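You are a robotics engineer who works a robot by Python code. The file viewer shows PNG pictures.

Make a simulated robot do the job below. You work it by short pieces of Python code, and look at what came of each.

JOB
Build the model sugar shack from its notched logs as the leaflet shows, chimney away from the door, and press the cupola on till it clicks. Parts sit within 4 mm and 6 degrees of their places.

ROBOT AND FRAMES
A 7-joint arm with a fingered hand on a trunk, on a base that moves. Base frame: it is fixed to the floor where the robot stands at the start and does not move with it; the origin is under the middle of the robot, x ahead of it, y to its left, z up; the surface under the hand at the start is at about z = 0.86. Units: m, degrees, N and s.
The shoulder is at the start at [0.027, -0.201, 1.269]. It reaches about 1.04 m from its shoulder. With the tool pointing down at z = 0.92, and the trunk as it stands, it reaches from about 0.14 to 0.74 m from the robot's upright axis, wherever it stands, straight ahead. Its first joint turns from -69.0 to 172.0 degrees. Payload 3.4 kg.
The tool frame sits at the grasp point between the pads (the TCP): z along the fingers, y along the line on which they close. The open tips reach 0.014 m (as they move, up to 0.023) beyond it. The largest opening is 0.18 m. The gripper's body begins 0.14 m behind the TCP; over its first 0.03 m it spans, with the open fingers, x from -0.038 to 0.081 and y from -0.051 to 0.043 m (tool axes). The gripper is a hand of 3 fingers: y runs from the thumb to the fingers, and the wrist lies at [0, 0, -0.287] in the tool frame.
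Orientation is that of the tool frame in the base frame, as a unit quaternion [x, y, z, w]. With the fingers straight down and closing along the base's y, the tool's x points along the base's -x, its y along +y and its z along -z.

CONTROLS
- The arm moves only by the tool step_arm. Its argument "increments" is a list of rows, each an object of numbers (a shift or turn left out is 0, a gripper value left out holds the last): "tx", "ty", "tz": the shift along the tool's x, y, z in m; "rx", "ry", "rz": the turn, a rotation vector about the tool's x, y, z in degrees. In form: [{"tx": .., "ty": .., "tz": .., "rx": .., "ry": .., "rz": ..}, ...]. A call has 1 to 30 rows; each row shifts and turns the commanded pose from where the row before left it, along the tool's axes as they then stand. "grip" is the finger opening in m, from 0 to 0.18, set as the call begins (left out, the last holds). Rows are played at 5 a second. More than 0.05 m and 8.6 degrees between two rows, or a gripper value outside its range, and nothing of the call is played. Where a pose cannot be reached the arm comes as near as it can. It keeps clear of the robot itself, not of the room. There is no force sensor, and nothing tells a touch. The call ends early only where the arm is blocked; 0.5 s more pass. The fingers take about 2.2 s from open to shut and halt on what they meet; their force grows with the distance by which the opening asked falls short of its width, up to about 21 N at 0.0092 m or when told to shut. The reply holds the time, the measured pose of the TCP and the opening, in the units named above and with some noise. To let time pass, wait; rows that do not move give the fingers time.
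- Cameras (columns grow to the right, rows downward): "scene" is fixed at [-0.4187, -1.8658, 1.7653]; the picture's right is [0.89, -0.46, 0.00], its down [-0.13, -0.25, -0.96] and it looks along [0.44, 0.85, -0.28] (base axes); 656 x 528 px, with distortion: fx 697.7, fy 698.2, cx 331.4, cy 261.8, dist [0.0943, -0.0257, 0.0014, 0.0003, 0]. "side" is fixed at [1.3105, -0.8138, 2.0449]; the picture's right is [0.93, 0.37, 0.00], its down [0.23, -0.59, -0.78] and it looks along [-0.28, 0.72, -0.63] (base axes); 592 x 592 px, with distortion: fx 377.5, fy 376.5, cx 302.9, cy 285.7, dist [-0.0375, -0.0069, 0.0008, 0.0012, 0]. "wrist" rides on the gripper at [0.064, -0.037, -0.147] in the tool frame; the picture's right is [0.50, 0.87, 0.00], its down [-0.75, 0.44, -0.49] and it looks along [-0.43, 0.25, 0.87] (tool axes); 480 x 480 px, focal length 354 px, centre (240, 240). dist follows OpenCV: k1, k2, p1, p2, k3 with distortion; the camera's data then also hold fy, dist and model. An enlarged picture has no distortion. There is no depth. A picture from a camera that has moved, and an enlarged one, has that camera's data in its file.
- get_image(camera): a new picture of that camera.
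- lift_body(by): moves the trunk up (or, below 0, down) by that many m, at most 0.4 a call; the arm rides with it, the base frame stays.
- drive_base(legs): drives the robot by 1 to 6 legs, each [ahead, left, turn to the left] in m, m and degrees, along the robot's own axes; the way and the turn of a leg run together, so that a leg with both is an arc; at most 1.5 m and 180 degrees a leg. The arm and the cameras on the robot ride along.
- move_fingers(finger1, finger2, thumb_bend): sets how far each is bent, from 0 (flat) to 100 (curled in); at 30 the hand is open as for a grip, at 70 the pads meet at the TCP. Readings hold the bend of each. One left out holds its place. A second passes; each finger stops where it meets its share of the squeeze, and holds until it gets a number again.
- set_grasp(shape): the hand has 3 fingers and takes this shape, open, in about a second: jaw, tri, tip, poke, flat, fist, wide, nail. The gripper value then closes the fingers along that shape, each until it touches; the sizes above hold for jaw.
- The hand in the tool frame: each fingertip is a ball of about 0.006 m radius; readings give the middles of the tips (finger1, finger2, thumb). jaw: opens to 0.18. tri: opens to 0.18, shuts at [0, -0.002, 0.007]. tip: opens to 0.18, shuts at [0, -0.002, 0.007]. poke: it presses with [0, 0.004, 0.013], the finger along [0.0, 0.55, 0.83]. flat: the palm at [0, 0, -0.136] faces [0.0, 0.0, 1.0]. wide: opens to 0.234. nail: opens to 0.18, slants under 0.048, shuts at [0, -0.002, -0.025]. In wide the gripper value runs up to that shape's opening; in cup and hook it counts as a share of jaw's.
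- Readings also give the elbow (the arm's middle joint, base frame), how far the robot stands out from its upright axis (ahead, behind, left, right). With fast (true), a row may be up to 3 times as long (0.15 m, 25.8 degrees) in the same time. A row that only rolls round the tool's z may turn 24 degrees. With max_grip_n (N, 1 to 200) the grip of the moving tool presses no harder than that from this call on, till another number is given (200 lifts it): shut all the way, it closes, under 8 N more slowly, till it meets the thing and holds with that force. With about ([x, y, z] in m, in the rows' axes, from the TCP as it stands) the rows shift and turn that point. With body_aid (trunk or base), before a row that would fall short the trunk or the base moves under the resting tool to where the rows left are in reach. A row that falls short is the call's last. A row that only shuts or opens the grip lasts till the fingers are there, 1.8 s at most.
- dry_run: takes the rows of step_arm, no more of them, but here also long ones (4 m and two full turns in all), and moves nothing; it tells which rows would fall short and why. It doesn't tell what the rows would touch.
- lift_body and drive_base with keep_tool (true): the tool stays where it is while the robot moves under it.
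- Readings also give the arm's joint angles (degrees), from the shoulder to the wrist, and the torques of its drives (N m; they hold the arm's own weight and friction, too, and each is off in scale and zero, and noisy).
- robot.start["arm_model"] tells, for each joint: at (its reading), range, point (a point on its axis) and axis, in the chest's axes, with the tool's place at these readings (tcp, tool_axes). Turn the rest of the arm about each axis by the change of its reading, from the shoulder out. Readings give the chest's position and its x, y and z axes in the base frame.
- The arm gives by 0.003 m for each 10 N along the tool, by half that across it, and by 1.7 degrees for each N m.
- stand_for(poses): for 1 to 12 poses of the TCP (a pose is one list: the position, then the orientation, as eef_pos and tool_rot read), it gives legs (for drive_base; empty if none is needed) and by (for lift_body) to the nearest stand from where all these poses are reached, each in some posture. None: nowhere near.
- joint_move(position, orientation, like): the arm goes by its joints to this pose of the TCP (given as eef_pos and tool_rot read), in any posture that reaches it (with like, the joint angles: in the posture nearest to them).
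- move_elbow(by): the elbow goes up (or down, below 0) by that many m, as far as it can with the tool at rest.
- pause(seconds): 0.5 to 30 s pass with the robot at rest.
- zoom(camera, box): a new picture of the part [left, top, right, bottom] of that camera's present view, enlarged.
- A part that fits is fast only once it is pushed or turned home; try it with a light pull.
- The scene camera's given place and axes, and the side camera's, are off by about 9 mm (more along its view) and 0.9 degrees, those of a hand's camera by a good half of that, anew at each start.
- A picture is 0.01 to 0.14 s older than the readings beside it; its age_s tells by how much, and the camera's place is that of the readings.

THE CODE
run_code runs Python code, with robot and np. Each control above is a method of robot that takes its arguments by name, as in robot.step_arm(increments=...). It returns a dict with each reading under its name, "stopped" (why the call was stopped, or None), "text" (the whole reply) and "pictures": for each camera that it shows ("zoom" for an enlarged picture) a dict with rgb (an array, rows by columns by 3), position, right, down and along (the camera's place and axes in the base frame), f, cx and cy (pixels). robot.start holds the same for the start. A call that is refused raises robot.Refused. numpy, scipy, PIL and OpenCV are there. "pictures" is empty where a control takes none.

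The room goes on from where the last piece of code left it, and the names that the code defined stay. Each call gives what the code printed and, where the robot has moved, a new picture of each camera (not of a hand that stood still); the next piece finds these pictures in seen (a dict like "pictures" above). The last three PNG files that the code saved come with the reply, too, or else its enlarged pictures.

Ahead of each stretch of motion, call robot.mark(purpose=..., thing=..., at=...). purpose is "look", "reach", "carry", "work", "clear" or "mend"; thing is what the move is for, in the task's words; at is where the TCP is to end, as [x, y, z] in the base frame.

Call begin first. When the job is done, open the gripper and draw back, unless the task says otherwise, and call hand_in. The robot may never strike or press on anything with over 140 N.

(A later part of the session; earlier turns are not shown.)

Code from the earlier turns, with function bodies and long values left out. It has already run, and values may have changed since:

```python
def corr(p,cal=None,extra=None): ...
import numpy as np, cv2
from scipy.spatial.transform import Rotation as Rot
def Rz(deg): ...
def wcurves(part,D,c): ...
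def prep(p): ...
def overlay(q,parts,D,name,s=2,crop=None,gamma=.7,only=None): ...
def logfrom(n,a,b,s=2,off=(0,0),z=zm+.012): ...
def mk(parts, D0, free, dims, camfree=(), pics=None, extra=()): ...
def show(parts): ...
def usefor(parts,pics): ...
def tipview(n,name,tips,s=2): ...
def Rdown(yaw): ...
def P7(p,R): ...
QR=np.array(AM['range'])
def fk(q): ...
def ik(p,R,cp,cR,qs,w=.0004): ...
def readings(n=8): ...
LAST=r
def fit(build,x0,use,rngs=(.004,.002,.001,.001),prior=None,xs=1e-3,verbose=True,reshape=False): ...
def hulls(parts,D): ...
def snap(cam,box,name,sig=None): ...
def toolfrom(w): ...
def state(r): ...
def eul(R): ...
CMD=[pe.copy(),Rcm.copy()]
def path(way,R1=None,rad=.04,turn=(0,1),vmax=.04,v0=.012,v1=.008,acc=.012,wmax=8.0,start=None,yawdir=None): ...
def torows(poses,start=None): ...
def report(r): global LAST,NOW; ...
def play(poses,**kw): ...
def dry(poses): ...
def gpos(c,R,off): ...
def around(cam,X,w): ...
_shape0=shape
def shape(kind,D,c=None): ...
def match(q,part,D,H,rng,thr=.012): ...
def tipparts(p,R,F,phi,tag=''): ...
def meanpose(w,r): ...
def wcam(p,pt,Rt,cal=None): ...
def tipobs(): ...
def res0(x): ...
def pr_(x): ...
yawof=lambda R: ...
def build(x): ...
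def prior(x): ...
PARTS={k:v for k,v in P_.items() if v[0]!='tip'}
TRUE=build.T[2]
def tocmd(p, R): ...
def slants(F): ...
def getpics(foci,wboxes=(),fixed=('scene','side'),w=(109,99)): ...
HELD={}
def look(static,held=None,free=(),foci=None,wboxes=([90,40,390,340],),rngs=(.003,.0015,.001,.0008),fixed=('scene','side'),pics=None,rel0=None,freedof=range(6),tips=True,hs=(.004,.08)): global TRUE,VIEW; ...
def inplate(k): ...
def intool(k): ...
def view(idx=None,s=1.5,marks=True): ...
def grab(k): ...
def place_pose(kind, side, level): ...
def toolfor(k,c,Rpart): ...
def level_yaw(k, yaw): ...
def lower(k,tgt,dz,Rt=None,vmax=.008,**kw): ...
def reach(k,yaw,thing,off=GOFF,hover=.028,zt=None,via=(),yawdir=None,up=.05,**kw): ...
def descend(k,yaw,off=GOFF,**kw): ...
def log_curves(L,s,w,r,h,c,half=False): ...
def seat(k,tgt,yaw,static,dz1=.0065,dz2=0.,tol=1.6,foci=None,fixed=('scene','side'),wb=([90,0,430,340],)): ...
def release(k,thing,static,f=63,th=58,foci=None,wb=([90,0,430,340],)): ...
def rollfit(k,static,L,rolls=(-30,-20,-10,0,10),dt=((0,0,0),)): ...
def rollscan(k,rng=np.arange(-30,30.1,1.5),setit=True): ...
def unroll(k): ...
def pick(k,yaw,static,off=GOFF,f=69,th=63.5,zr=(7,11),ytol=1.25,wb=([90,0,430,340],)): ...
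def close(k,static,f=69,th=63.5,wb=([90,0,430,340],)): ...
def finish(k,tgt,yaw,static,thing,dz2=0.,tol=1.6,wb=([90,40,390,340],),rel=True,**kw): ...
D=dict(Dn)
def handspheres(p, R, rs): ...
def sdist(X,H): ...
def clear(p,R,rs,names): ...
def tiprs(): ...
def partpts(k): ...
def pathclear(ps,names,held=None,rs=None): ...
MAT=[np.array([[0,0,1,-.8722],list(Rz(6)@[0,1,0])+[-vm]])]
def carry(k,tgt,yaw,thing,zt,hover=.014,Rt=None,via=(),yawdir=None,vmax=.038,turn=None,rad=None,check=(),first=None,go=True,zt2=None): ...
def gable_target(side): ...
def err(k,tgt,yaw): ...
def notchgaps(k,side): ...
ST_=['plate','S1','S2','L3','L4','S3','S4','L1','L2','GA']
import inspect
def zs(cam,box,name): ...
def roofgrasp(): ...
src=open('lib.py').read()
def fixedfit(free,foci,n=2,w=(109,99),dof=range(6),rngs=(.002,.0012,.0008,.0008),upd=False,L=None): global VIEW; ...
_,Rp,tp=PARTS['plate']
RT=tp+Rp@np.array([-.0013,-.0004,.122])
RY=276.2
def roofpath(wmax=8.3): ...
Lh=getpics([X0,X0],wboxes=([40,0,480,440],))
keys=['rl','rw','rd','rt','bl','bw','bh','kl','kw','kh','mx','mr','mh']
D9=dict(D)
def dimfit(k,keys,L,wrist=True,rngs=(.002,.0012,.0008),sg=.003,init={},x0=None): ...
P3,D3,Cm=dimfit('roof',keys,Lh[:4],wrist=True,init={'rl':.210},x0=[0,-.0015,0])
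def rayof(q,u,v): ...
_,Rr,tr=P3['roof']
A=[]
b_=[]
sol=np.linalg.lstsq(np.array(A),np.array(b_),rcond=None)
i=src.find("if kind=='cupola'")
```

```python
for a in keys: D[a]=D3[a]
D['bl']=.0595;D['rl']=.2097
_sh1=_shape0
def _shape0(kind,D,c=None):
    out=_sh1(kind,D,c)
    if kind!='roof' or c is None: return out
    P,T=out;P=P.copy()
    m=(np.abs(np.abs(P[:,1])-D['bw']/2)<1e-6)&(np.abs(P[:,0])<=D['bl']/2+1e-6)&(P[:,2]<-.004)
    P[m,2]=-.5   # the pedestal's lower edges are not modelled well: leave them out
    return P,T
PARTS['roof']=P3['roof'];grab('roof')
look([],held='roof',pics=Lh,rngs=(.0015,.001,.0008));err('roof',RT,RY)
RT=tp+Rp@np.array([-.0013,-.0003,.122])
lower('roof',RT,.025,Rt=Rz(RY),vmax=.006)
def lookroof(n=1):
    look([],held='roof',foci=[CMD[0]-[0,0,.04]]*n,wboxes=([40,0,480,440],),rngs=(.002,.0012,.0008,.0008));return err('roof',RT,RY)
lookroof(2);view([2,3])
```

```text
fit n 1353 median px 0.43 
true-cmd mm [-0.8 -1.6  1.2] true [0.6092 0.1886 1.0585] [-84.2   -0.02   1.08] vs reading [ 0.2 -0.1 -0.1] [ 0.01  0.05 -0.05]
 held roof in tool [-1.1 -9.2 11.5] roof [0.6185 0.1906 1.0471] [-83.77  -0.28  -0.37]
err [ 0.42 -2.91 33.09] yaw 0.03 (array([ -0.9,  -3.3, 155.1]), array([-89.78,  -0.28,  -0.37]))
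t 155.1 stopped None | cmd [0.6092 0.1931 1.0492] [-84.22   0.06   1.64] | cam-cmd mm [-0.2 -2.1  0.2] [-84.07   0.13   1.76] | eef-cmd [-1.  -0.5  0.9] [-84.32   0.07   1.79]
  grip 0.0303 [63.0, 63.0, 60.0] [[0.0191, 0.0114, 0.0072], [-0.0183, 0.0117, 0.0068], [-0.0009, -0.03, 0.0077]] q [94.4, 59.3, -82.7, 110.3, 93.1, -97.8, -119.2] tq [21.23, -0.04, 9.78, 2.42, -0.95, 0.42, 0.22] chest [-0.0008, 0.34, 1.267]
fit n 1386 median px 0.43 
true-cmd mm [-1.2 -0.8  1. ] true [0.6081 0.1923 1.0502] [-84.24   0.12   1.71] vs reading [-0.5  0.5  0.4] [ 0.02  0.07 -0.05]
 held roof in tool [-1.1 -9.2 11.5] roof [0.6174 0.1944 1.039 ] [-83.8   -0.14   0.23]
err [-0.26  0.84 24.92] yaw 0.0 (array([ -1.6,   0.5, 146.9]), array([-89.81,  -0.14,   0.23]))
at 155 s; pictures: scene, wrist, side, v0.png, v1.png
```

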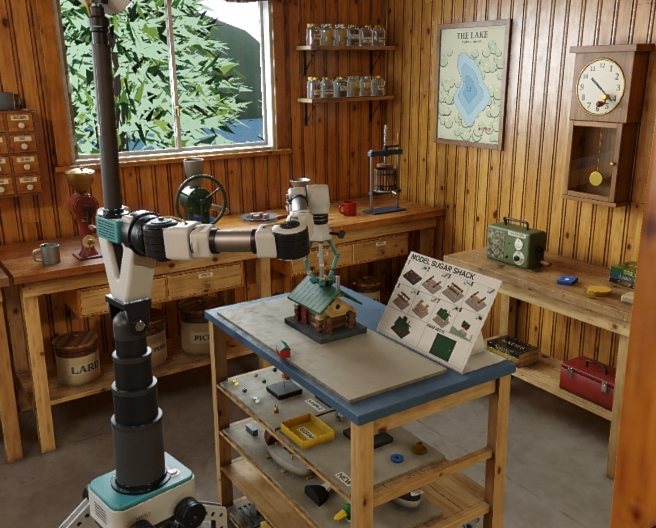

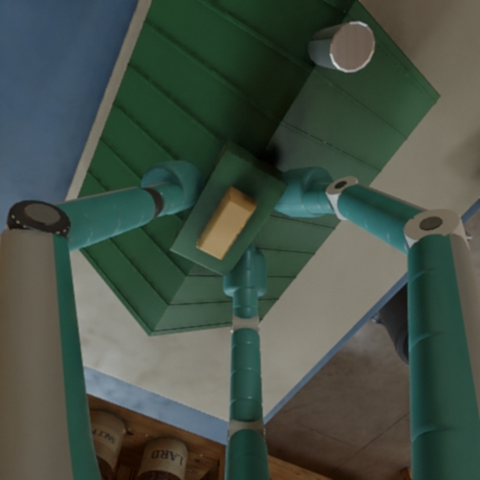

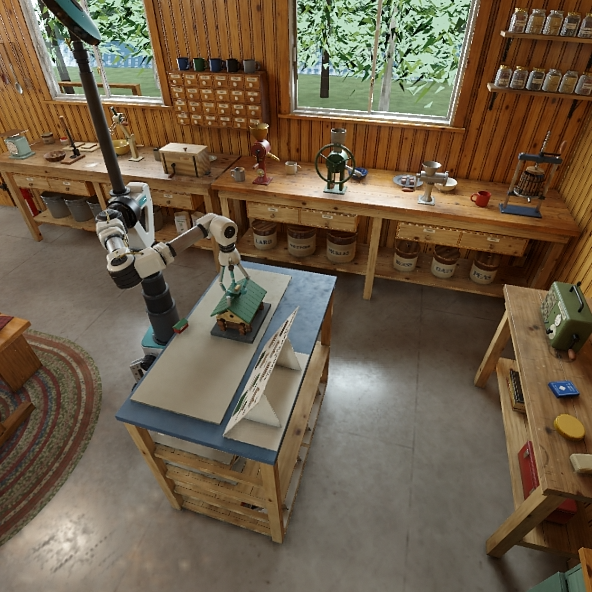

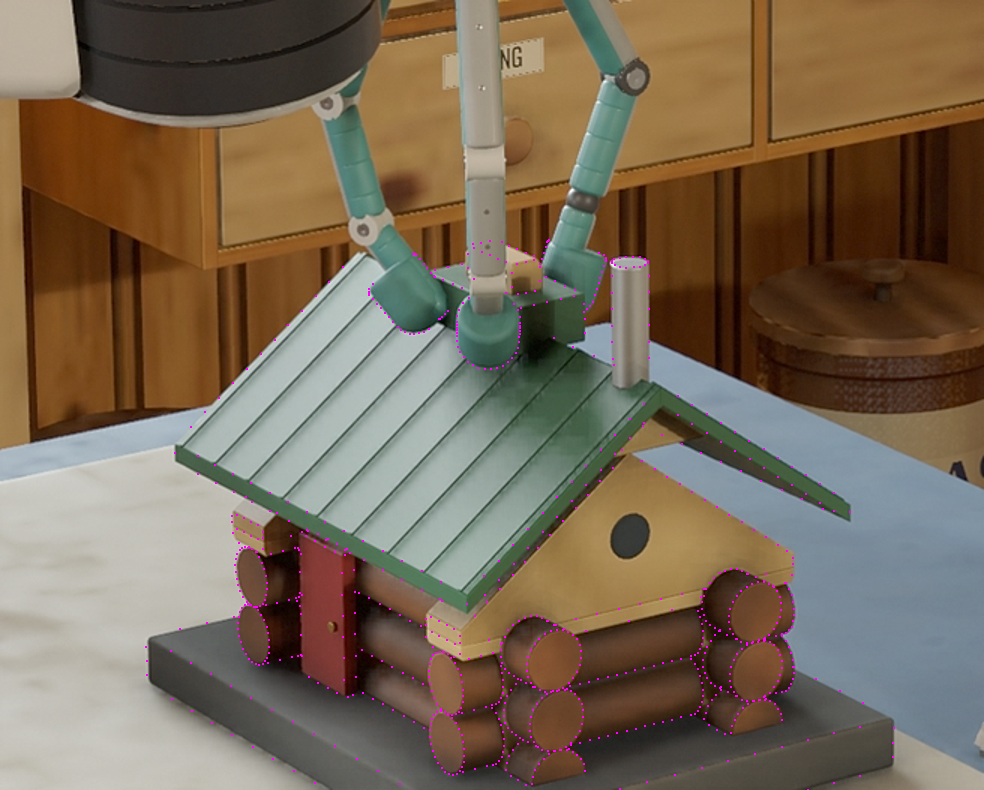

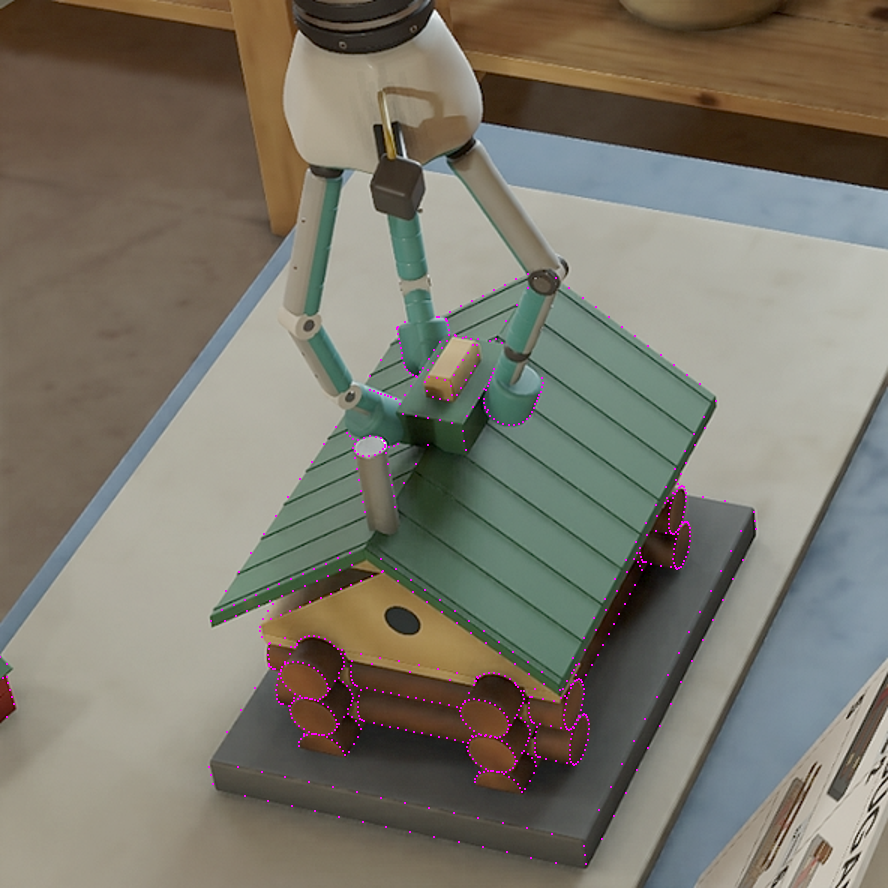

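```python
old=HELD['roof']
lower('roof',RT+Rp@[0,.0002,0],.017,vmax=.004)
lookroof(2);print('rel change',((HELD['roof'][1]-old[1])*1000).round(1),np.degrees(Rot.from_matrix(old[0].T@HELD['roof'][0]).as_rotvec()).round(2))
view([2,3])
```

```text
t 156.0 stopped None | cmd [0.6096 0.1925 1.0412] [-84.22   0.06   1.64] | cam-cmd mm [-1.3 -1.7  2.6] [-84.18   0.15   1.68] | eef-cmd [-1.1 -0.9  2.1] [-84.16   0.15   1.87]
  grip 0.0303 [63.0, 63.0, 60.0] [[0.0191, 0.0114, 0.0072], [-0.0183, 0.0117, 0.0068], [-0.0009, -0.03, 0.0077]] q [96.6, 59.7, -85.6, 110.5, 93.7, -96.4, -119.3] tq [20.4, -0.4, 9.54, 2.14, -0.96, 0.36, 0.26] chest [-0.0012, 0.3395, 1.2615]
fit n 1387 median px 0.39 
true-cmd mm [-1.5 -1.   2.3] true [0.6081 0.1914 1.0436] [-84.22   0.16   1.72] vs reading [-0.3  0.2 -0. ] [ 0.01  0.06 -0.05]
 held roof in tool [-1.1 -9.2 11.5] roof [0.6175 0.1935 1.0323] [-83.8   -0.13   0.26]
err [-0.32 -0.01 18.3 ] yaw 0.0 (array([ -1.6,  -0.3, 140.3]), array([-89.81,  -0.13,   0.26]))
rel change [ 0. -0.  0.] [ 0.01 -0.03 -0.03]
at 156 s; pictures: scene, wrist, side, v0.png, v1.png
```

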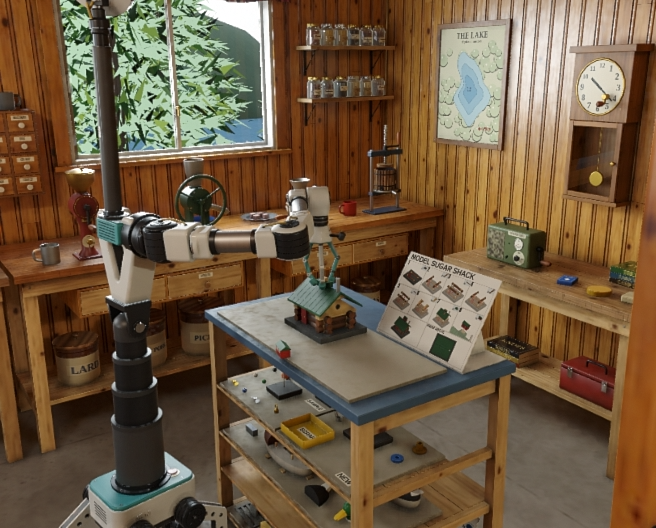

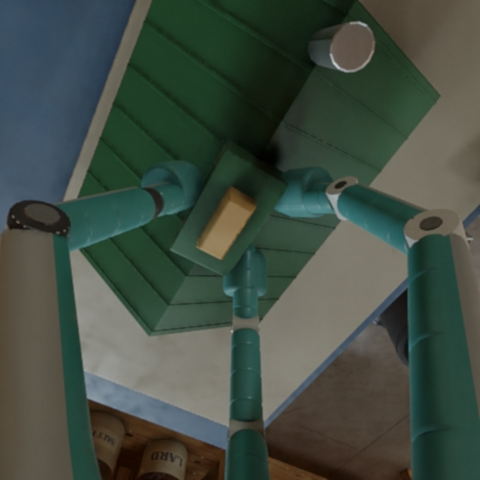

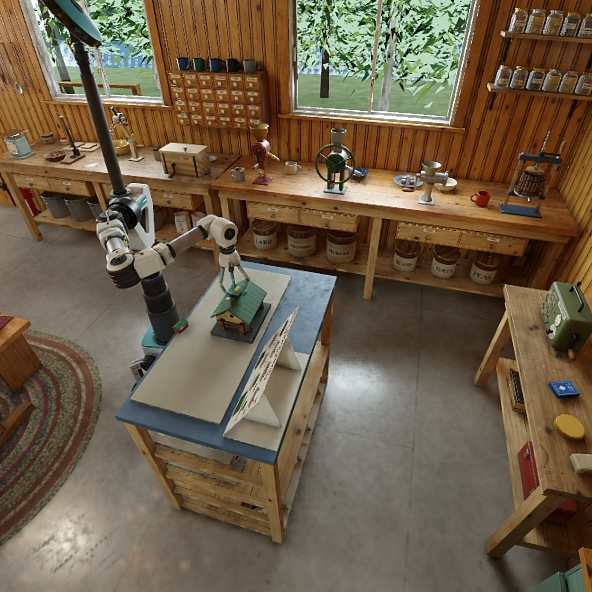

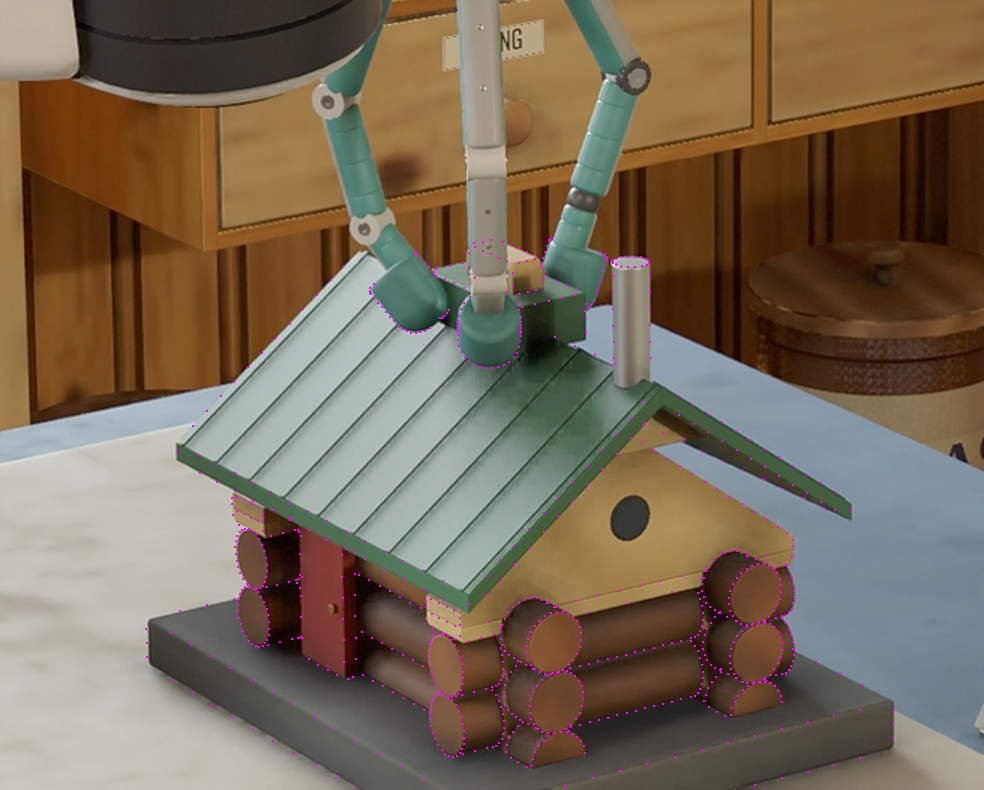

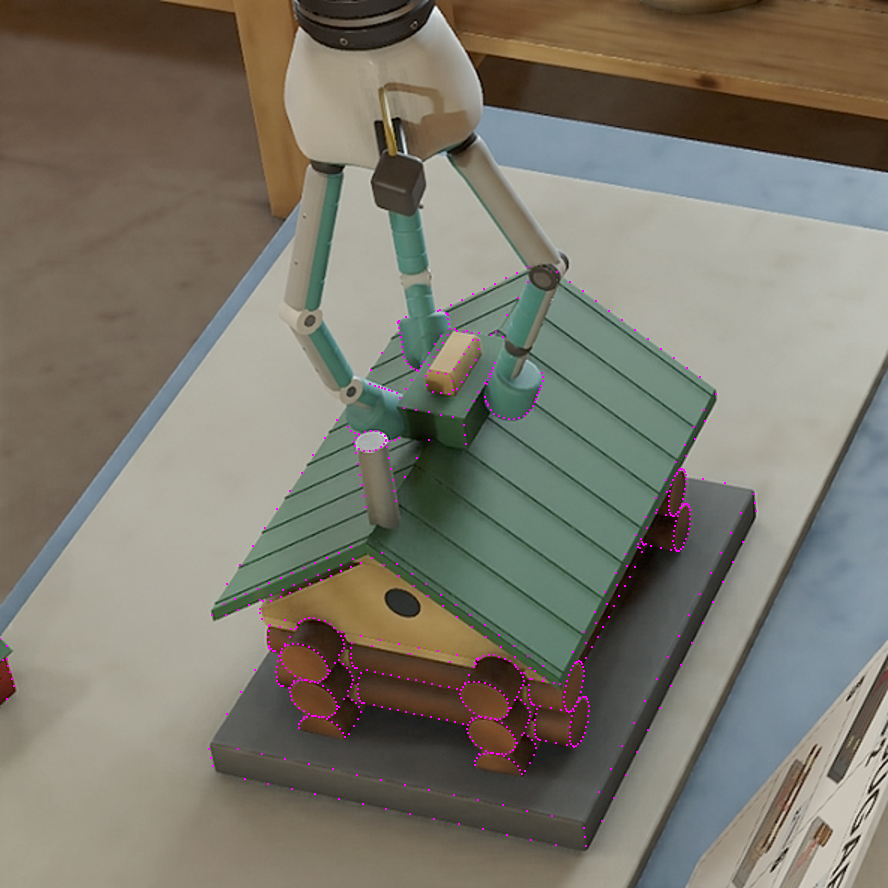

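```python
old=HELD['roof']
lower('roof',RT+Rp@[0.0002,.0002,0],.0012,vmax=.005)
lookroof(2);print('rel change',((HELD['roof'][1]-old[1])*1000).round(1),np.degrees(Rot.from_matrix(old[0].T@HELD['roof'][0]).as_rotvec()).round(2))
view([2,3])
```

```text
t 157.1 stopped None | cmd [0.6101 0.1928 1.0241] [-84.22   0.06   1.64] | cam-cmd mm [-0.7 -2.4  2. ] [-84.04   0.08   1.77] | eef-cmd [-1.2 -0.2  3.2] [-84.16   0.16   1.71]
  grip 0.0303 [63.0, 63.0, 60.0] [[0.0191, 0.0114, 0.0072], [-0.0183, 0.0117, 0.0068], [-0.0009, -0.03, 0.0077]] q [95.0, 59.7, -86.1, 110.6, 92.3, -95.0, -119.3] tq [20.92, 0.06, 9.81, 1.55, -0.89, 0.47, 0.04] chest [-0.001, 0.3396, 1.2615]
fit n 1371 median px 0.4 
true-cmd mm [-0.8 -0.6  2.7] true [0.6093 0.1922 1.0268] [-84.17   0.14   1.69] vs reading [0.2 0.7 0.1] [ 0.01  0.05 -0.06]
 held roof in tool [-1.1 -9.1 11.5] roof [0.6186 0.1942 1.0156] [-83.65   0.02   0.06]
err [0.9  0.61 1.55] yaw 0.15 (array([ -0.4,   0.3, 123.5]), array([-89.66,   0.02,   0.06]))
rel change [-0.   0.1 -0. ] [-0.17  0.17  0.09]
at 157 s; pictures: scene, wrist, side, v0.png, v1.png
```

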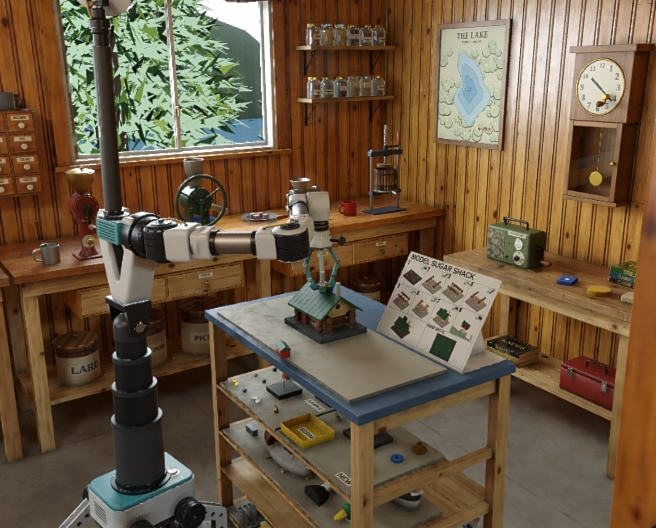

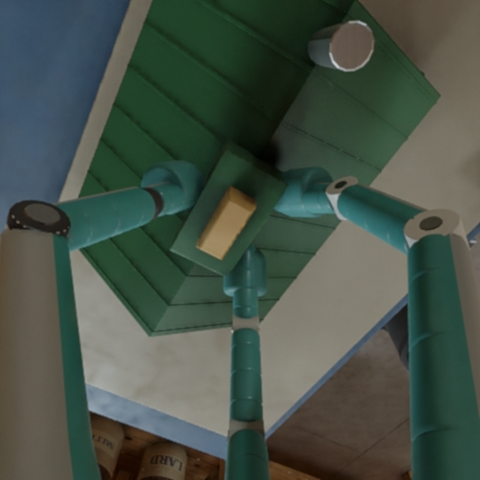

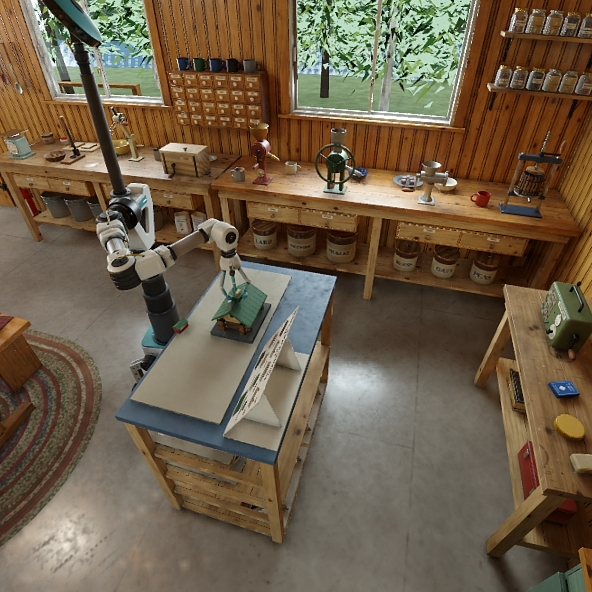

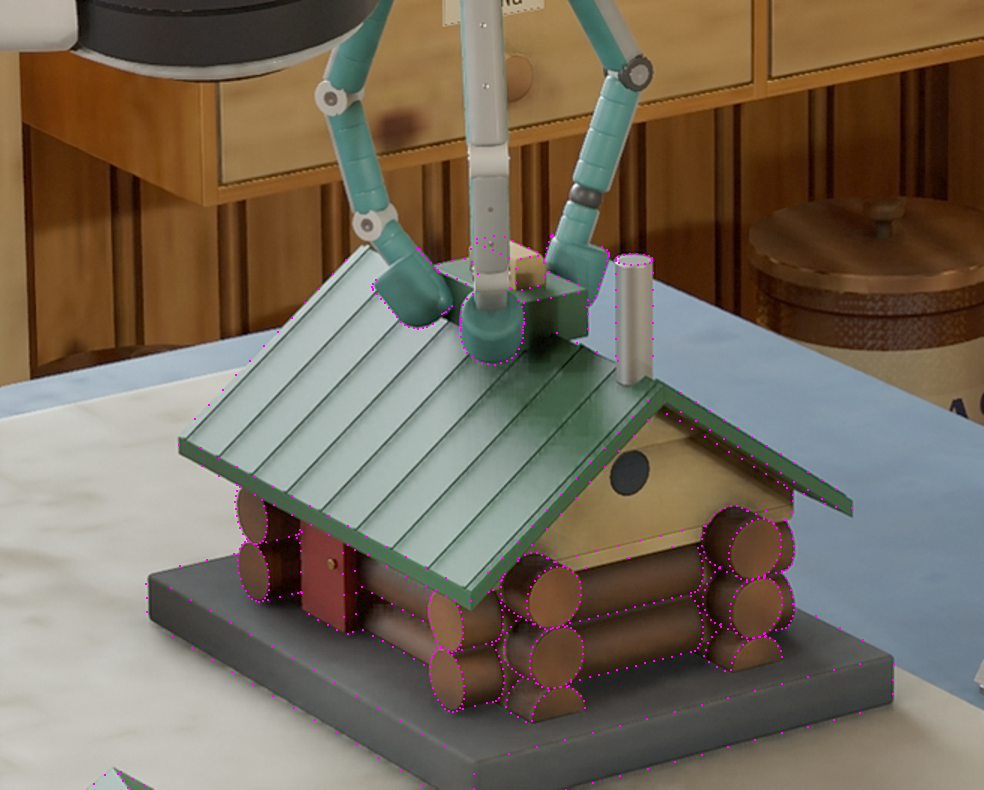

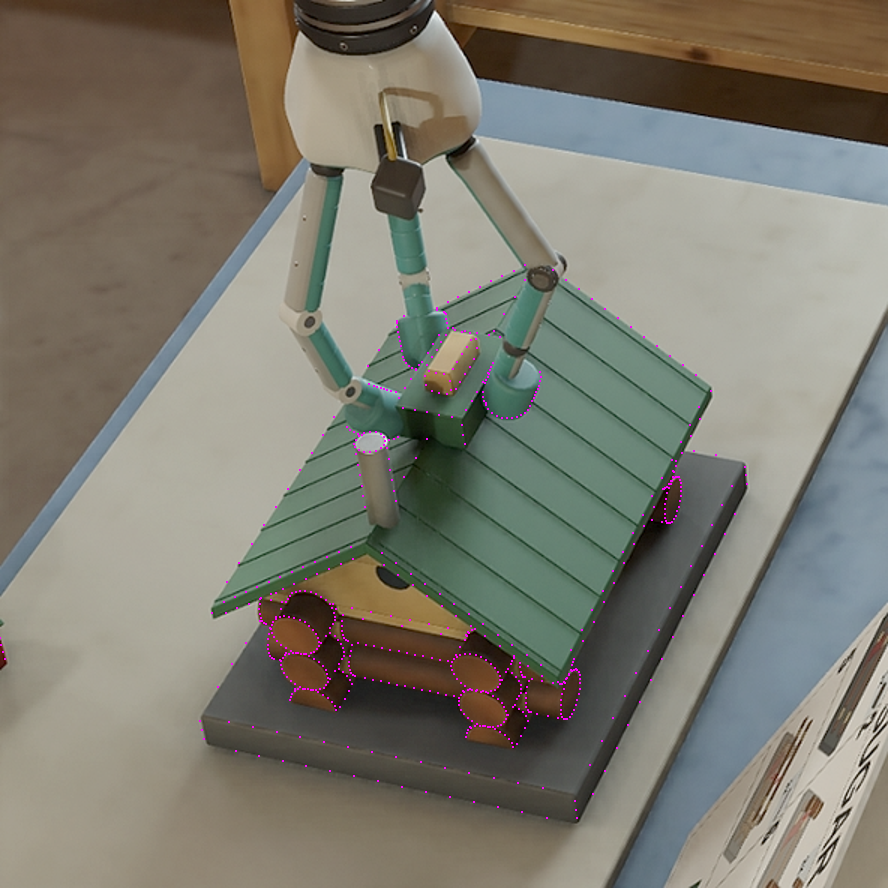

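```python
r=play([(CMD[0]+[0,0,-.0016],CMD[1].copy())])
lookroof(1)
robot.mark(purpose='clear',thing='roof',at=list(map(float,CMD[0]+[0,0,.05])))
r=robot.move_fingers(finger1=57,finger2=57,thumb_bend=56);report(r)
HELD.pop('roof');look([],free=['roof'],foci=[CMD[0]-[0,0,.04]]*2,wboxes=([40,0,480,440],),rngs=(.002,.0012,.0008,.0008));err('roof',RT,RY);view([2,3])
```

```text
t 157.5 stopped None | cmd [0.6101 0.1928 1.0225] [-84.22   0.06   1.64] | cam-cmd mm [ 0.  -0.7  2.4] [-84.1    0.2    1.87] | eef-cmd [-1.5 -0.2  2.7] [-84.24   0.16   1.71]
  grip 0.0302 [63.0, 63.0, 60.0] [[0.0191, 0.0114, 0.0072], [-0.0183, 0.0117, 0.0068], [-0.0009, -0.03, 0.0077]] q [94.8, 59.8, -86.1, 110.8, 92.2, -94.8, -119.3] tq [20.12, -0.02, 9.14, 1.57, -0.75, 0.54, 0.22] chest [-0.0015, 0.3396, 1.2615]
fit n 835 median px 0.41 
true-cmd mm [-1.3 -0.5  3.3] true [0.6088 0.1922 1.0258] [-84.21   0.2    1.75] vs reading [-0.6 -0.1  0.7] [ 0.02  0.04 -0.04]
 held roof in tool [-1.  -9.2 11. ] roof [0.6182 0.1942 1.015 ] [-83.72   0.01   0.03]
err [0.44 0.62 0.99] yaw 0.08 (array([ -0.9,   0.3, 123. ]), array([-89.73,   0.01,   0.03]))
t 158.5 stopped None | cmd [0.6101 0.1928 1.0225] [-84.22   0.06   1.64] | cam-cmd mm [-1.7 -1.   2.8] [-84.15   0.17   1.76] | eef-cmd [-2.5 -2.6  1.6] [-84.24   0.16   1.71]
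  grip 0.0514 [56.0, 56.0, 56.0] [[0.0327, 0.019, 0.0071], [-0.0328, 0.0184, 0.0073], [-0.0004, -0.0396, 0.0065]] q [94.7, 59.8, -86.1, 110.7, 92.1, -94.8, -119.4] tq [20.64, 0.26, 8.99, 1.83, -0.61, 0.36, 0.28] chest [-0.0014, 0.3397, 1.2615]
fit n 1463 median px 0.42 
true-cmd mm [-1.4 -1.1  1.8] true [0.6086 0.1917 1.0244] [-84.14   0.18   1.72] vs reading [ 0.6  0.7 -0.4] [0.02 0.02 0.05]
 roof [0.6176 0.1941 1.0147] [-83.55  -0.09   0.04]
err [-0.09  0.59  0.7 ] yaw 0.25 (array([ -1.4,   0.3, 122.7]), array([-89.56,  -0.09,   0.04]))
at 159 s; pictures: scene, wrist, side, v0.png, v1.png
```

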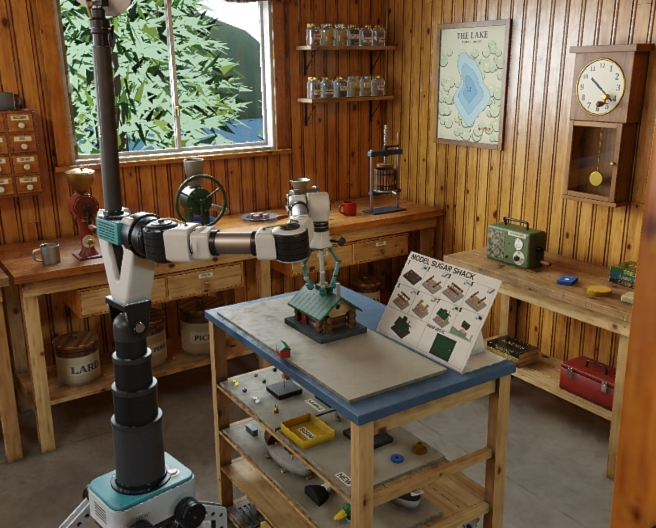

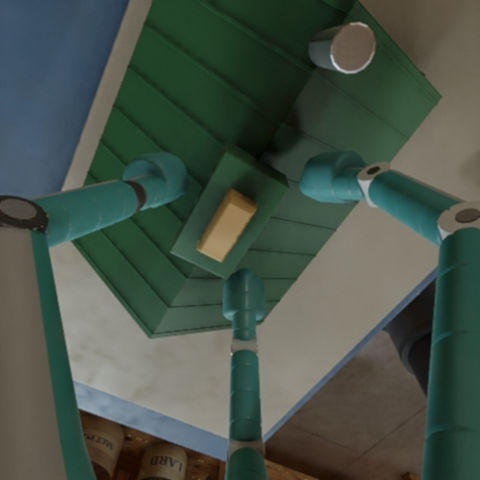

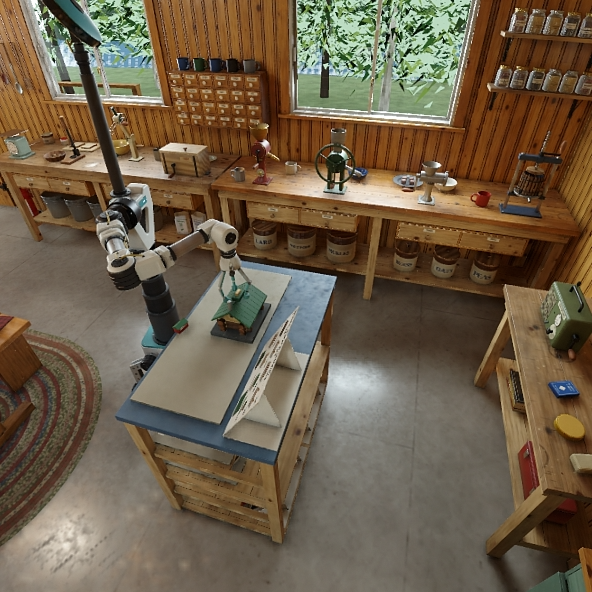

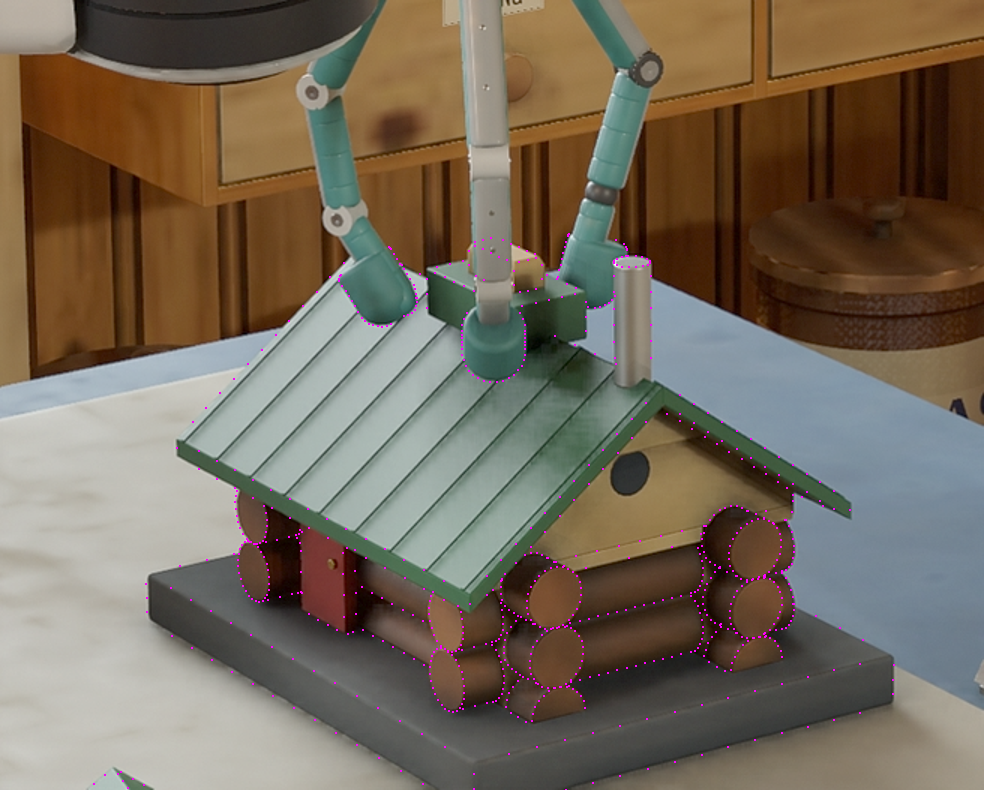

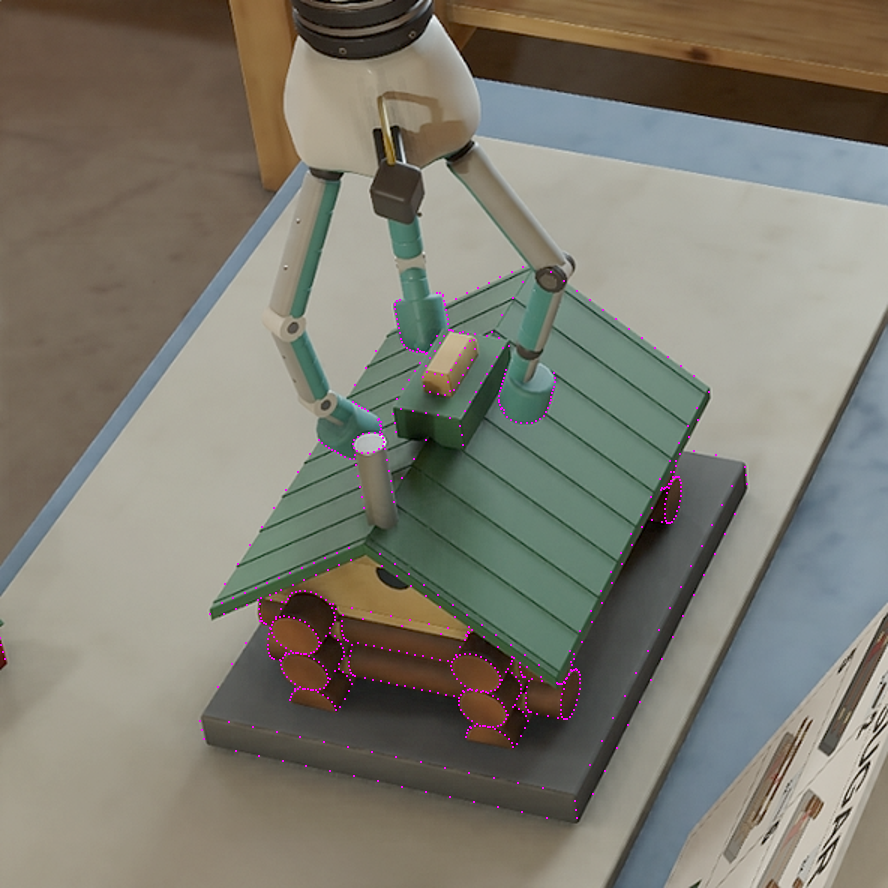

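```python
ST_.append('roof')
P_=fixedfit(['cup'],[PARTS['cup'][2]+[0,0,.02]],w=(50,45),n=2,dof=(0,1,2,5));show({'cup':P_['cup']});view([0,2],s=1.2)
COFF=np.array([0,-.0095,.019])
def cupgrasp(yaw=None):
    _,Rr,tr=PARTS['cup'];Rg=Rdown(yawof(Rr)+180);return gpos(tr,Rg,COFF),Rg
pg,Rg=cupgrasp();print(pg,eul(Rg));pc_,Rc_=tocmd(pg,Rg)
ps=path([np.r_[CMD[0][:2],1.09],np.r_[pc_[:2],1.02],pc_],Rc_,rad=[.03,.08],turn=[.05,.015],v0=.008,v1=.007)
dry(ps)
print(robot.stand_for(poses=[list(map(float,pg))+list(map(float,Rot.from_matrix(Rg).as_quat())),list(map(float,CMD[0]+[0,0,.06]))+list(map(float,Rot.from_matrix(CMD[1]).as_quat()))])['text'])
print(LAST['text'])
```

```text
fit n 290 median px 0.3 {'0:cup': 73, '1:cup': 73, '2:cup': 72, '3:cup': 72}
cup [-235.8 -119.3  -19.9] [75.78  0.    0.  ] 
cup [0.3971 0.0507 0.8721] [81.79  0.    0.  ]
[0.3878 0.0522 0.8912] [-98.205   0.      0.   ]
14 rows; dry: would fall short: row 10 (row 10: joint 4 at its end (1 is at the shoulder); short by 0.032 m and 1.0 degrees; another posture of the arm reaches the last pose; with body_aid the robot looks for a place from which the rows are in reach)
fingertips at the last pose, as now bent (base frame): [[0.365, 0.021, 0.883], [0.374, 0.087, 0.883], [0.427, 0.046, 0.883]]
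legs: []
by: 0.0
time: 158.5
eef_pos: [0.6076, 0.1902, 1.0241]
tool_rot: [0.742, -0.671, 0.009, -0.012]
grip_width: 0.0514
shape: fingers
bend: [56.0, 56.0, 56.0]
fingertips: [[0.0327, 0.019, 0.0071], [-0.0328, 0.0184, 0.0073], [-0.0004, -0.0396, 0.0065]]
joint angles: [94.7, 59.8, -86.1, 110.7, 92.1, -94.8, -119.4]
joint torques: [20.64, 0.26, 8.99, 1.83, -0.61, 0.36, 0.28]
elbow: [0.3608, -0.0897, 1.2759]
trunk travel left (down, up): [-0.368, 0.174]
robot x, y, heading: [-0.0151, 0.3406, 15.3]
stands out: [0.639, 0.264, 0.256, 0.598]
chest position: [-0.0014, 0.3397, 1.2615]
chest axes: [[0.9633, 0.2668, -0.0299], [-0.2668, 0.9637, 0.0051], [0.0301, 0.0031, 0.9995]]
at 159 s; pictures: scene, wrist, side, v0.png, v1.png
```

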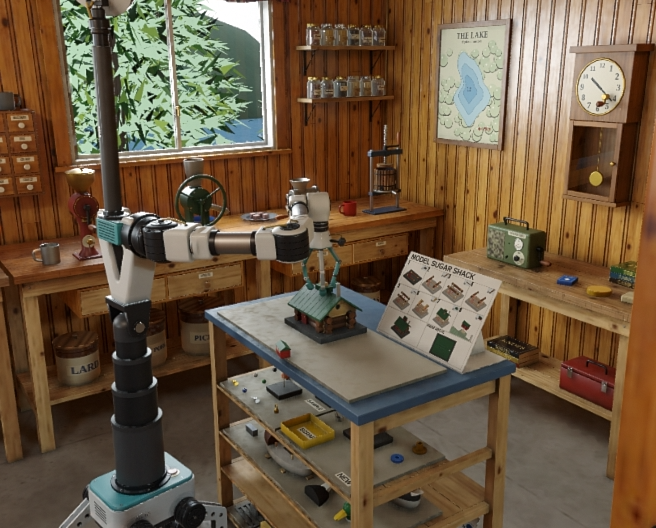

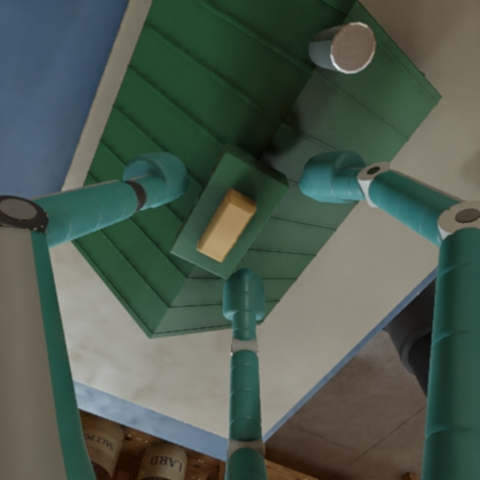

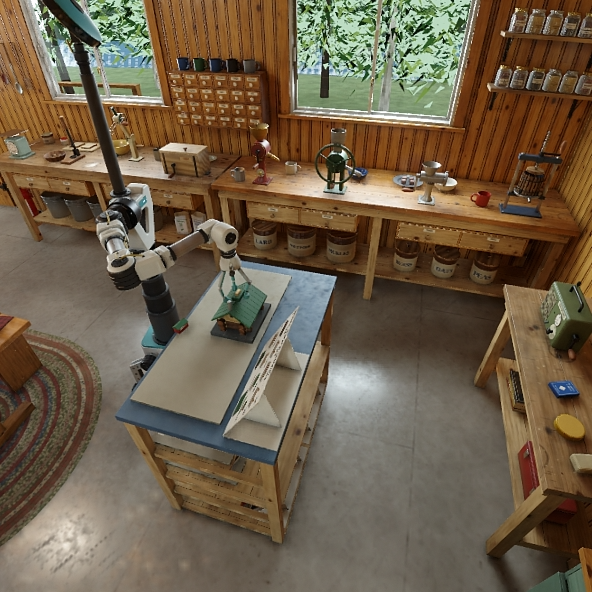

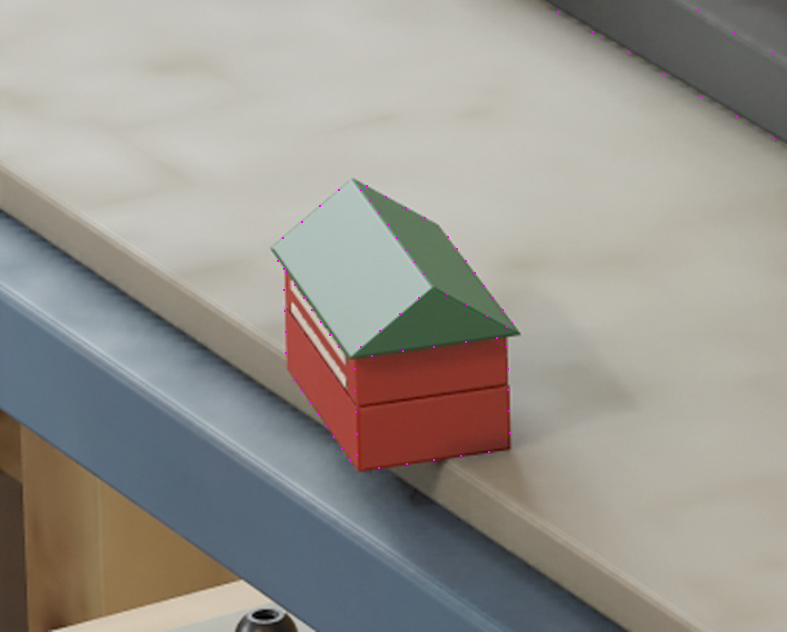

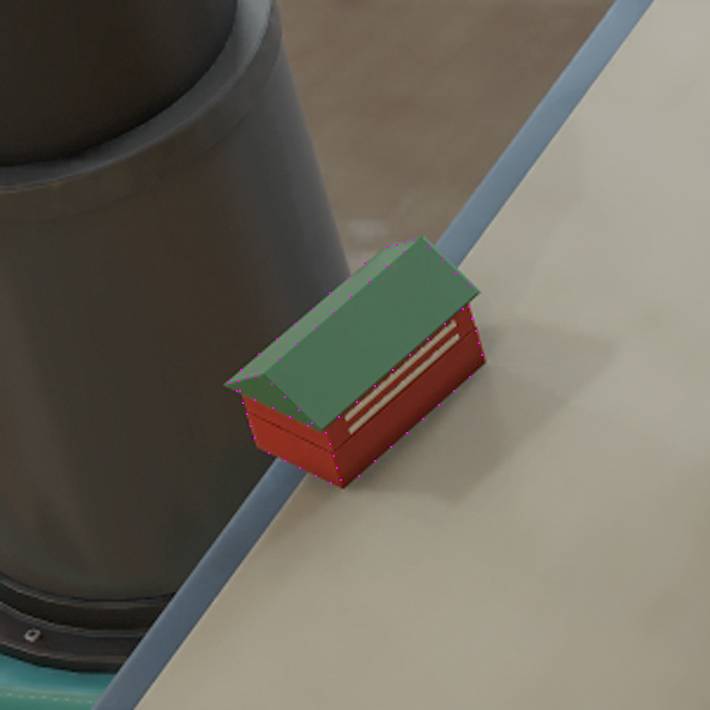

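```python
PARTS['cup']=P_['cup']
print(QR)
cp=np.array(LAST['chest position']);cR=np.array(LAST['chest axes']).T;q0=np.array(LAST['joint angles'])
print(ik(TRUE[0],TRUE[1],cp,cR,q0))
am=robot.start['arm_model'];print(am if len(str(am))<2500 else str(am)[:2500])
for dzb in(0,.08,.12,.15):
    o=[]
    for X in([0,0,0],[0,0,.03],[0,0,.05],[.02,.012,.07],[.05,.03,.11],[.1,.06,.16]):
        q,e1,e2=ik(pg+X,Rg,cp+[0,0,dzb],cR,q0);o.append((round(q[3]),round(e1*1000,1)))
    q,e1,e2=ik(pg,Rg,cp+[0,0,dzb],cR,q0);q2,_,_=ik(CMD[0]+[0,0,.02],CMD[1],cp+[0,0,dzb],cR,q0)
    print(dzb,o,q.round(),q2.round())
print(np.round(MAT[0],4))
```

```text
[[ -66.  170.]
 [ -23.  147.]
 [-147.  147.]
 [   2.  144.]
 [-164.  164.]
 [-115.  115.]
 [-172.  172.]]
(array([ 120.1016,   78.6159, -147.    ,  135.4755,   61.9088,  -60.5249, -172.    ]), np.float64(0.0513053105878024), np.float64(33.6305418745484))
{'at': [94.19, 35.37, -64.13, 108.28, 101.52, -115.26, -13.92], 'range': [[-66.0, 170.0], [-23.0, 147.0], [-147.0, 147.0], [2.0, 144.0], [-164.0, 164.0], [-115.0, 115.0], [-172.0, 172.0]], 'point': [[0.0159, -0.1214, 0.001], [0.0159, -0.1963, 0.0012], [0.1098, -0.2631, 0.0087], [0.3444, -0.3954, 0.0412], [0.3976, -0.3056, 0.0965], [0.5118, -0.1092, 0.2019], [0.5134, -0.1095, 0.1469]], 'axis': [[-0.0001, -1.0, 0.0037], [0.0763, -0.0037, -0.9971], [0.813, -0.5787, 0.0643], [-0.3204, -0.3525, 0.8792], [0.2066, 0.8798, 0.428], [0.9698, -0.242, 0.0293], [0.0288, -0.0054, -0.9996]], 'slides': [False, False, False, False, False, False, False], 'tcp': [0.5201, -0.1107, -0.0852], 'tool_axes': [[-0.9996, 0.0014, -0.0289], [0.0016, 1.0, -0.0054], [0.0288, -0.0054, -0.9996]]}
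0 [(144, np.float64(44.5)), (144, np.float64(45.4)), (144, np.float64(45.6)), (144, np.float64(42.2)), (144, np.float64(52.3)), (139, np.float64(53.5))] [ 102.   97. -147.  144.   63.  -69. -172.] [ 123.   78. -147.  136.   64.  -61. -172.]
0.08 [(144, np.float64(36.7)), (144, np.float64(40.9)), (144, np.float64(42.7)), (144, np.float64(39.9)), (144, np.float64(37.2)), (144, np.float64(36.1))] [  82.  102. -147.  144.   35.  -58. -172.] [ 111.   79. -147.  133.   55.  -58. -172.]
0.12 [(144, np.float64(27.3)), (144, np.float64(34.6)), (144, np.float64(38.4)), (144, np.float64(36.4)), (144, np.float64(35.1)), (144, np.float64(35.0))] [  71.  107. -147.  144.   19.  -49. -172.] [ 105.   79. -147.  131.   50.  -56. -172.]
0.15 [(140, np.float64(23.7)), (144, np.float64(27.3)), (144, np.float64(32.0)), (144, np.float64(32.2)), (144, np.float64(32.8)), (144, np.float64(34.3))] [  67.  107. -147.  140.   15.  -43. -172.] [ 101.   79. -147.  129.   46.  -53. -172.]
[[ 0.      0.      1.     -0.8722]
 [-0.1045  0.9945  0.     -0.4988]]
at 159 s; pictures: none, as the robot has not moved
```

```python
def fk2(q):
    T=np.eye(4);q=np.asarray(q,float)
    for i in range(7):
        ax=np.array(am['axis'][i]);ax=ax/np.linalg.norm(ax);p=np.array(am['point'][i]);Rj=Rot.from_rotvec(ax*np.radians(q[i]-am['at'][i])).as_matrix()
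        A=np.eye(4);A[:3,:3]=Rj;A[:3,3]=p-Rj@p;T=T@A
    return T[:3,:3]@np.array(am['tcp'])+T[:3,3],T[:3,:3]@np.array(am['tool_axes']).T
a,B=fk2(q0);print(cp+cR@a,eul(cR@B),TRUE[0],eul(TRUE[1]))
a,B,_=fk(q0);print(cp+cR@a,eul(cR@B))
```

```text
[0.6035 0.1944 1.0276] [-84.1393  -0.0352   1.9216] [0.6086 0.1917 1.0244] [-84.1429   0.1821   1.7188]
[0.5266 0.3715 1.1602] [-164.6077   -0.0586    0.0201]
at 159 s; pictures: none, as the robot has not moved
```

```python
qn=q0.copy();q0=np.array(am['at'])
print(ik(TRUE[0],TRUE[1],cp,cR,qn))
for dzb in(0,.06,.09,.12,.15):
    o=[]
    for X in([0,0,0],[0,0,.03],[0.005,0,.05],[.02,.012,.07],[.05,.03,.11],[.1,.06,.16]):
        q,e1,e2=ik(pg+X,Rg,cp+[0,0,dzb],cR,qn);o.append((round(q[3]),round(float(e1)*1000,1)))
    q,e1,e2=ik(pg,Rg,cp+[0,0,dzb],cR,qn);q2,_,_=ik(CMD[0]+[0,0,.02],CMD[1],cp+[0,0,dzb],cR,qn)
    print(dzb,o,q.round(),q2.round())
for back in(.06,.1):
    cp2=cp-back*np.array([np.cos(np.radians(15.3)),np.sin(np.radians(15.3)),0]);o=[]
    for X in([0,0,0],[0,0,.03],[0.005,0,.05],[.02,.012,.07],[.05,.03,.11],[.1,.06,.16]):
        q,e1,e2=ik(pg+X,Rg,cp2,cR,qn);o.append((round(q[3]),round(float(e1)*1000,1)))
    print('back',back,o)
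print(MAT[0].shape, [np.round(m,4).tolist() for m in MAT])
```

```text
(array([ 102.3776,   59.5497,  -96.2909,  109.4643,   94.7498,  -90.1102, -120.7214]), np.float64(1.7211254350190717e-08), np.float64(1.2485498097674207e-05))
0 [(144, 2.4), (144, 4.7), (144, 4.0), (144, 0.8), (140, 0.0), (131, 0.0)] [ 135.  102. -147.  144.   74.  -88. -110.] [ 107.   59. -100.  109.   97.  -90. -121.]
0.06 [(141, 0.0), (143, 0.0), (144, 0.0), (143, 0.0), (140, 0.0), (132, 0.0)] [  79.   94. -109.  141.   65.  -71. -104.] [  92.   60.  -89.  110.   89.  -90. -120.]
0.09 [(139, 0.0), (141, 0.0), (142, 0.0), (142, 0.0), (139, 0.0), (132, 0.0)] [  74.   91. -109.  139.   61.  -66. -103.] [  88.   60.  -90.  109.   86.  -88. -120.]
0.12 [(136, 0.0), (139, 0.0), (140, 0.0), (140, 0.0), (138, 0.0), (132, 0.0)] [  70.   89. -110.  136.   57.  -63. -101.] [  86.   59.  -91.  109.   84.  -85. -120.]
0.15 [(133, 0.0), (136, 0.0), (137, 0.0), (137, 0.0), (136, 0.0), (131, 0.0)] [  66.   86. -111.  133.   54.  -59.  -99.] [  83.   59.  -92.  108.   82.  -82. -120.]
back 0.06 [(136, 0.0), (138, 0.0), (137, 0.0), (135, 0.0), (130, 0.0), (120, 0.0)]
back 0.1 [(130, 0.0), (131, 0.0), (131, 0.0), (128, 0.0), (123, 0.0), (112, 0.0)]
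(2, 4) [[[0.0, 0.0, 1.0, -0.8722], [-0.1045, 0.9945, 0.0, -0.4988]]]
at 159 s; pictures: none, as the robot has not moved
```

```python
robot.mark(purpose='clear',thing='roof',at=list(map(float,CMD[0]+[0,0,.14])))
r=robot.lift_body(by=0.14);print(r['text'])
CMD[0]=CMD[0]+[0,0,.14];report(r)
look(['plate'],free=['roof'],foci=[np.array([.618,.193,.99]),CMD[0]],wboxes=([40,0,480,440],),rngs=(.003,.0015,.001,.0008));err('roof',RT,RY);view([1,2,3])
```

```text
time: 161.0
eef_pos: [0.6086, 0.1927, 1.1628]
tool_rot: [0.742, -0.671, 0.009, -0.012]
grip_width: 0.0506
shape: fingers
bend: [56.0, 56.0, 56.0]
fingertips: [[0.0327, 0.019, 0.0071], [-0.0328, 0.0184, 0.0073], [0.0007, -0.038, 0.0071]]
joint angles: [72.8, 55.3, -59.7, 109.1, 83.9, -107.2, -120.5]
joint torques: [22.2, 3.55, 9.0, 2.4, -0.51, 0.27, 0.14]
elbow: [0.368, -0.0726, 1.3457]
trunk travel left (down, up): [-0.508, 0.034]
robot x, y, heading: [-0.0151, 0.3406, 15.3]
stands out: [0.639, 0.264, 0.256, 0.592]
chest position: [-0.0082, 0.337, 1.4012]
chest axes: [[0.9638, 0.2668, -0.0037], [-0.2668, 0.9638, 0.005], [0.0049, -0.0038, 1.0]]
t 161.0 stopped None | cmd [0.6101 0.1928 1.1625] [-84.22   0.06   1.64] | cam-cmd mm [-0.1 -1.7  0.7] [-84.08   0.23   1.86] | eef-cmd [-1.5 -0.1  0.3] [-84.24   0.16   1.71]
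  grip 0.0506 [56.0, 56.0, 56.0] [[0.0327, 0.019, 0.0071], [-0.0328, 0.0184, 0.0073], [0.0007, -0.038, 0.0071]] q [72.8, 55.3, -59.7, 109.1, 83.9, -107.2, -120.5] tq [22.2, 3.55, 9.0, 2.4, -0.51, 0.27, 0.14] chest [-0.0082, 0.337, 1.4012]
fit n 1384 median px 0.43 
true-cmd mm [-1.4 -0.8  1.2] true [0.6087 0.1919 1.1637] [-84.09   0.19   1.75] vs reading [-0.6  0.1  0.7] [-0.01  0.03  0.07]
 roof [0.6176 0.1943 1.0148] [-83.56  -0.13   0.08]
err [-0.07  0.79  0.71] yaw 0.24 (array([ -1.4,   0.5, 122.7]), array([-89.57,  -0.13,   0.08]))
at 161 s; pictures: scene, wrist, side, v0.png, v1.png, v2.png
```

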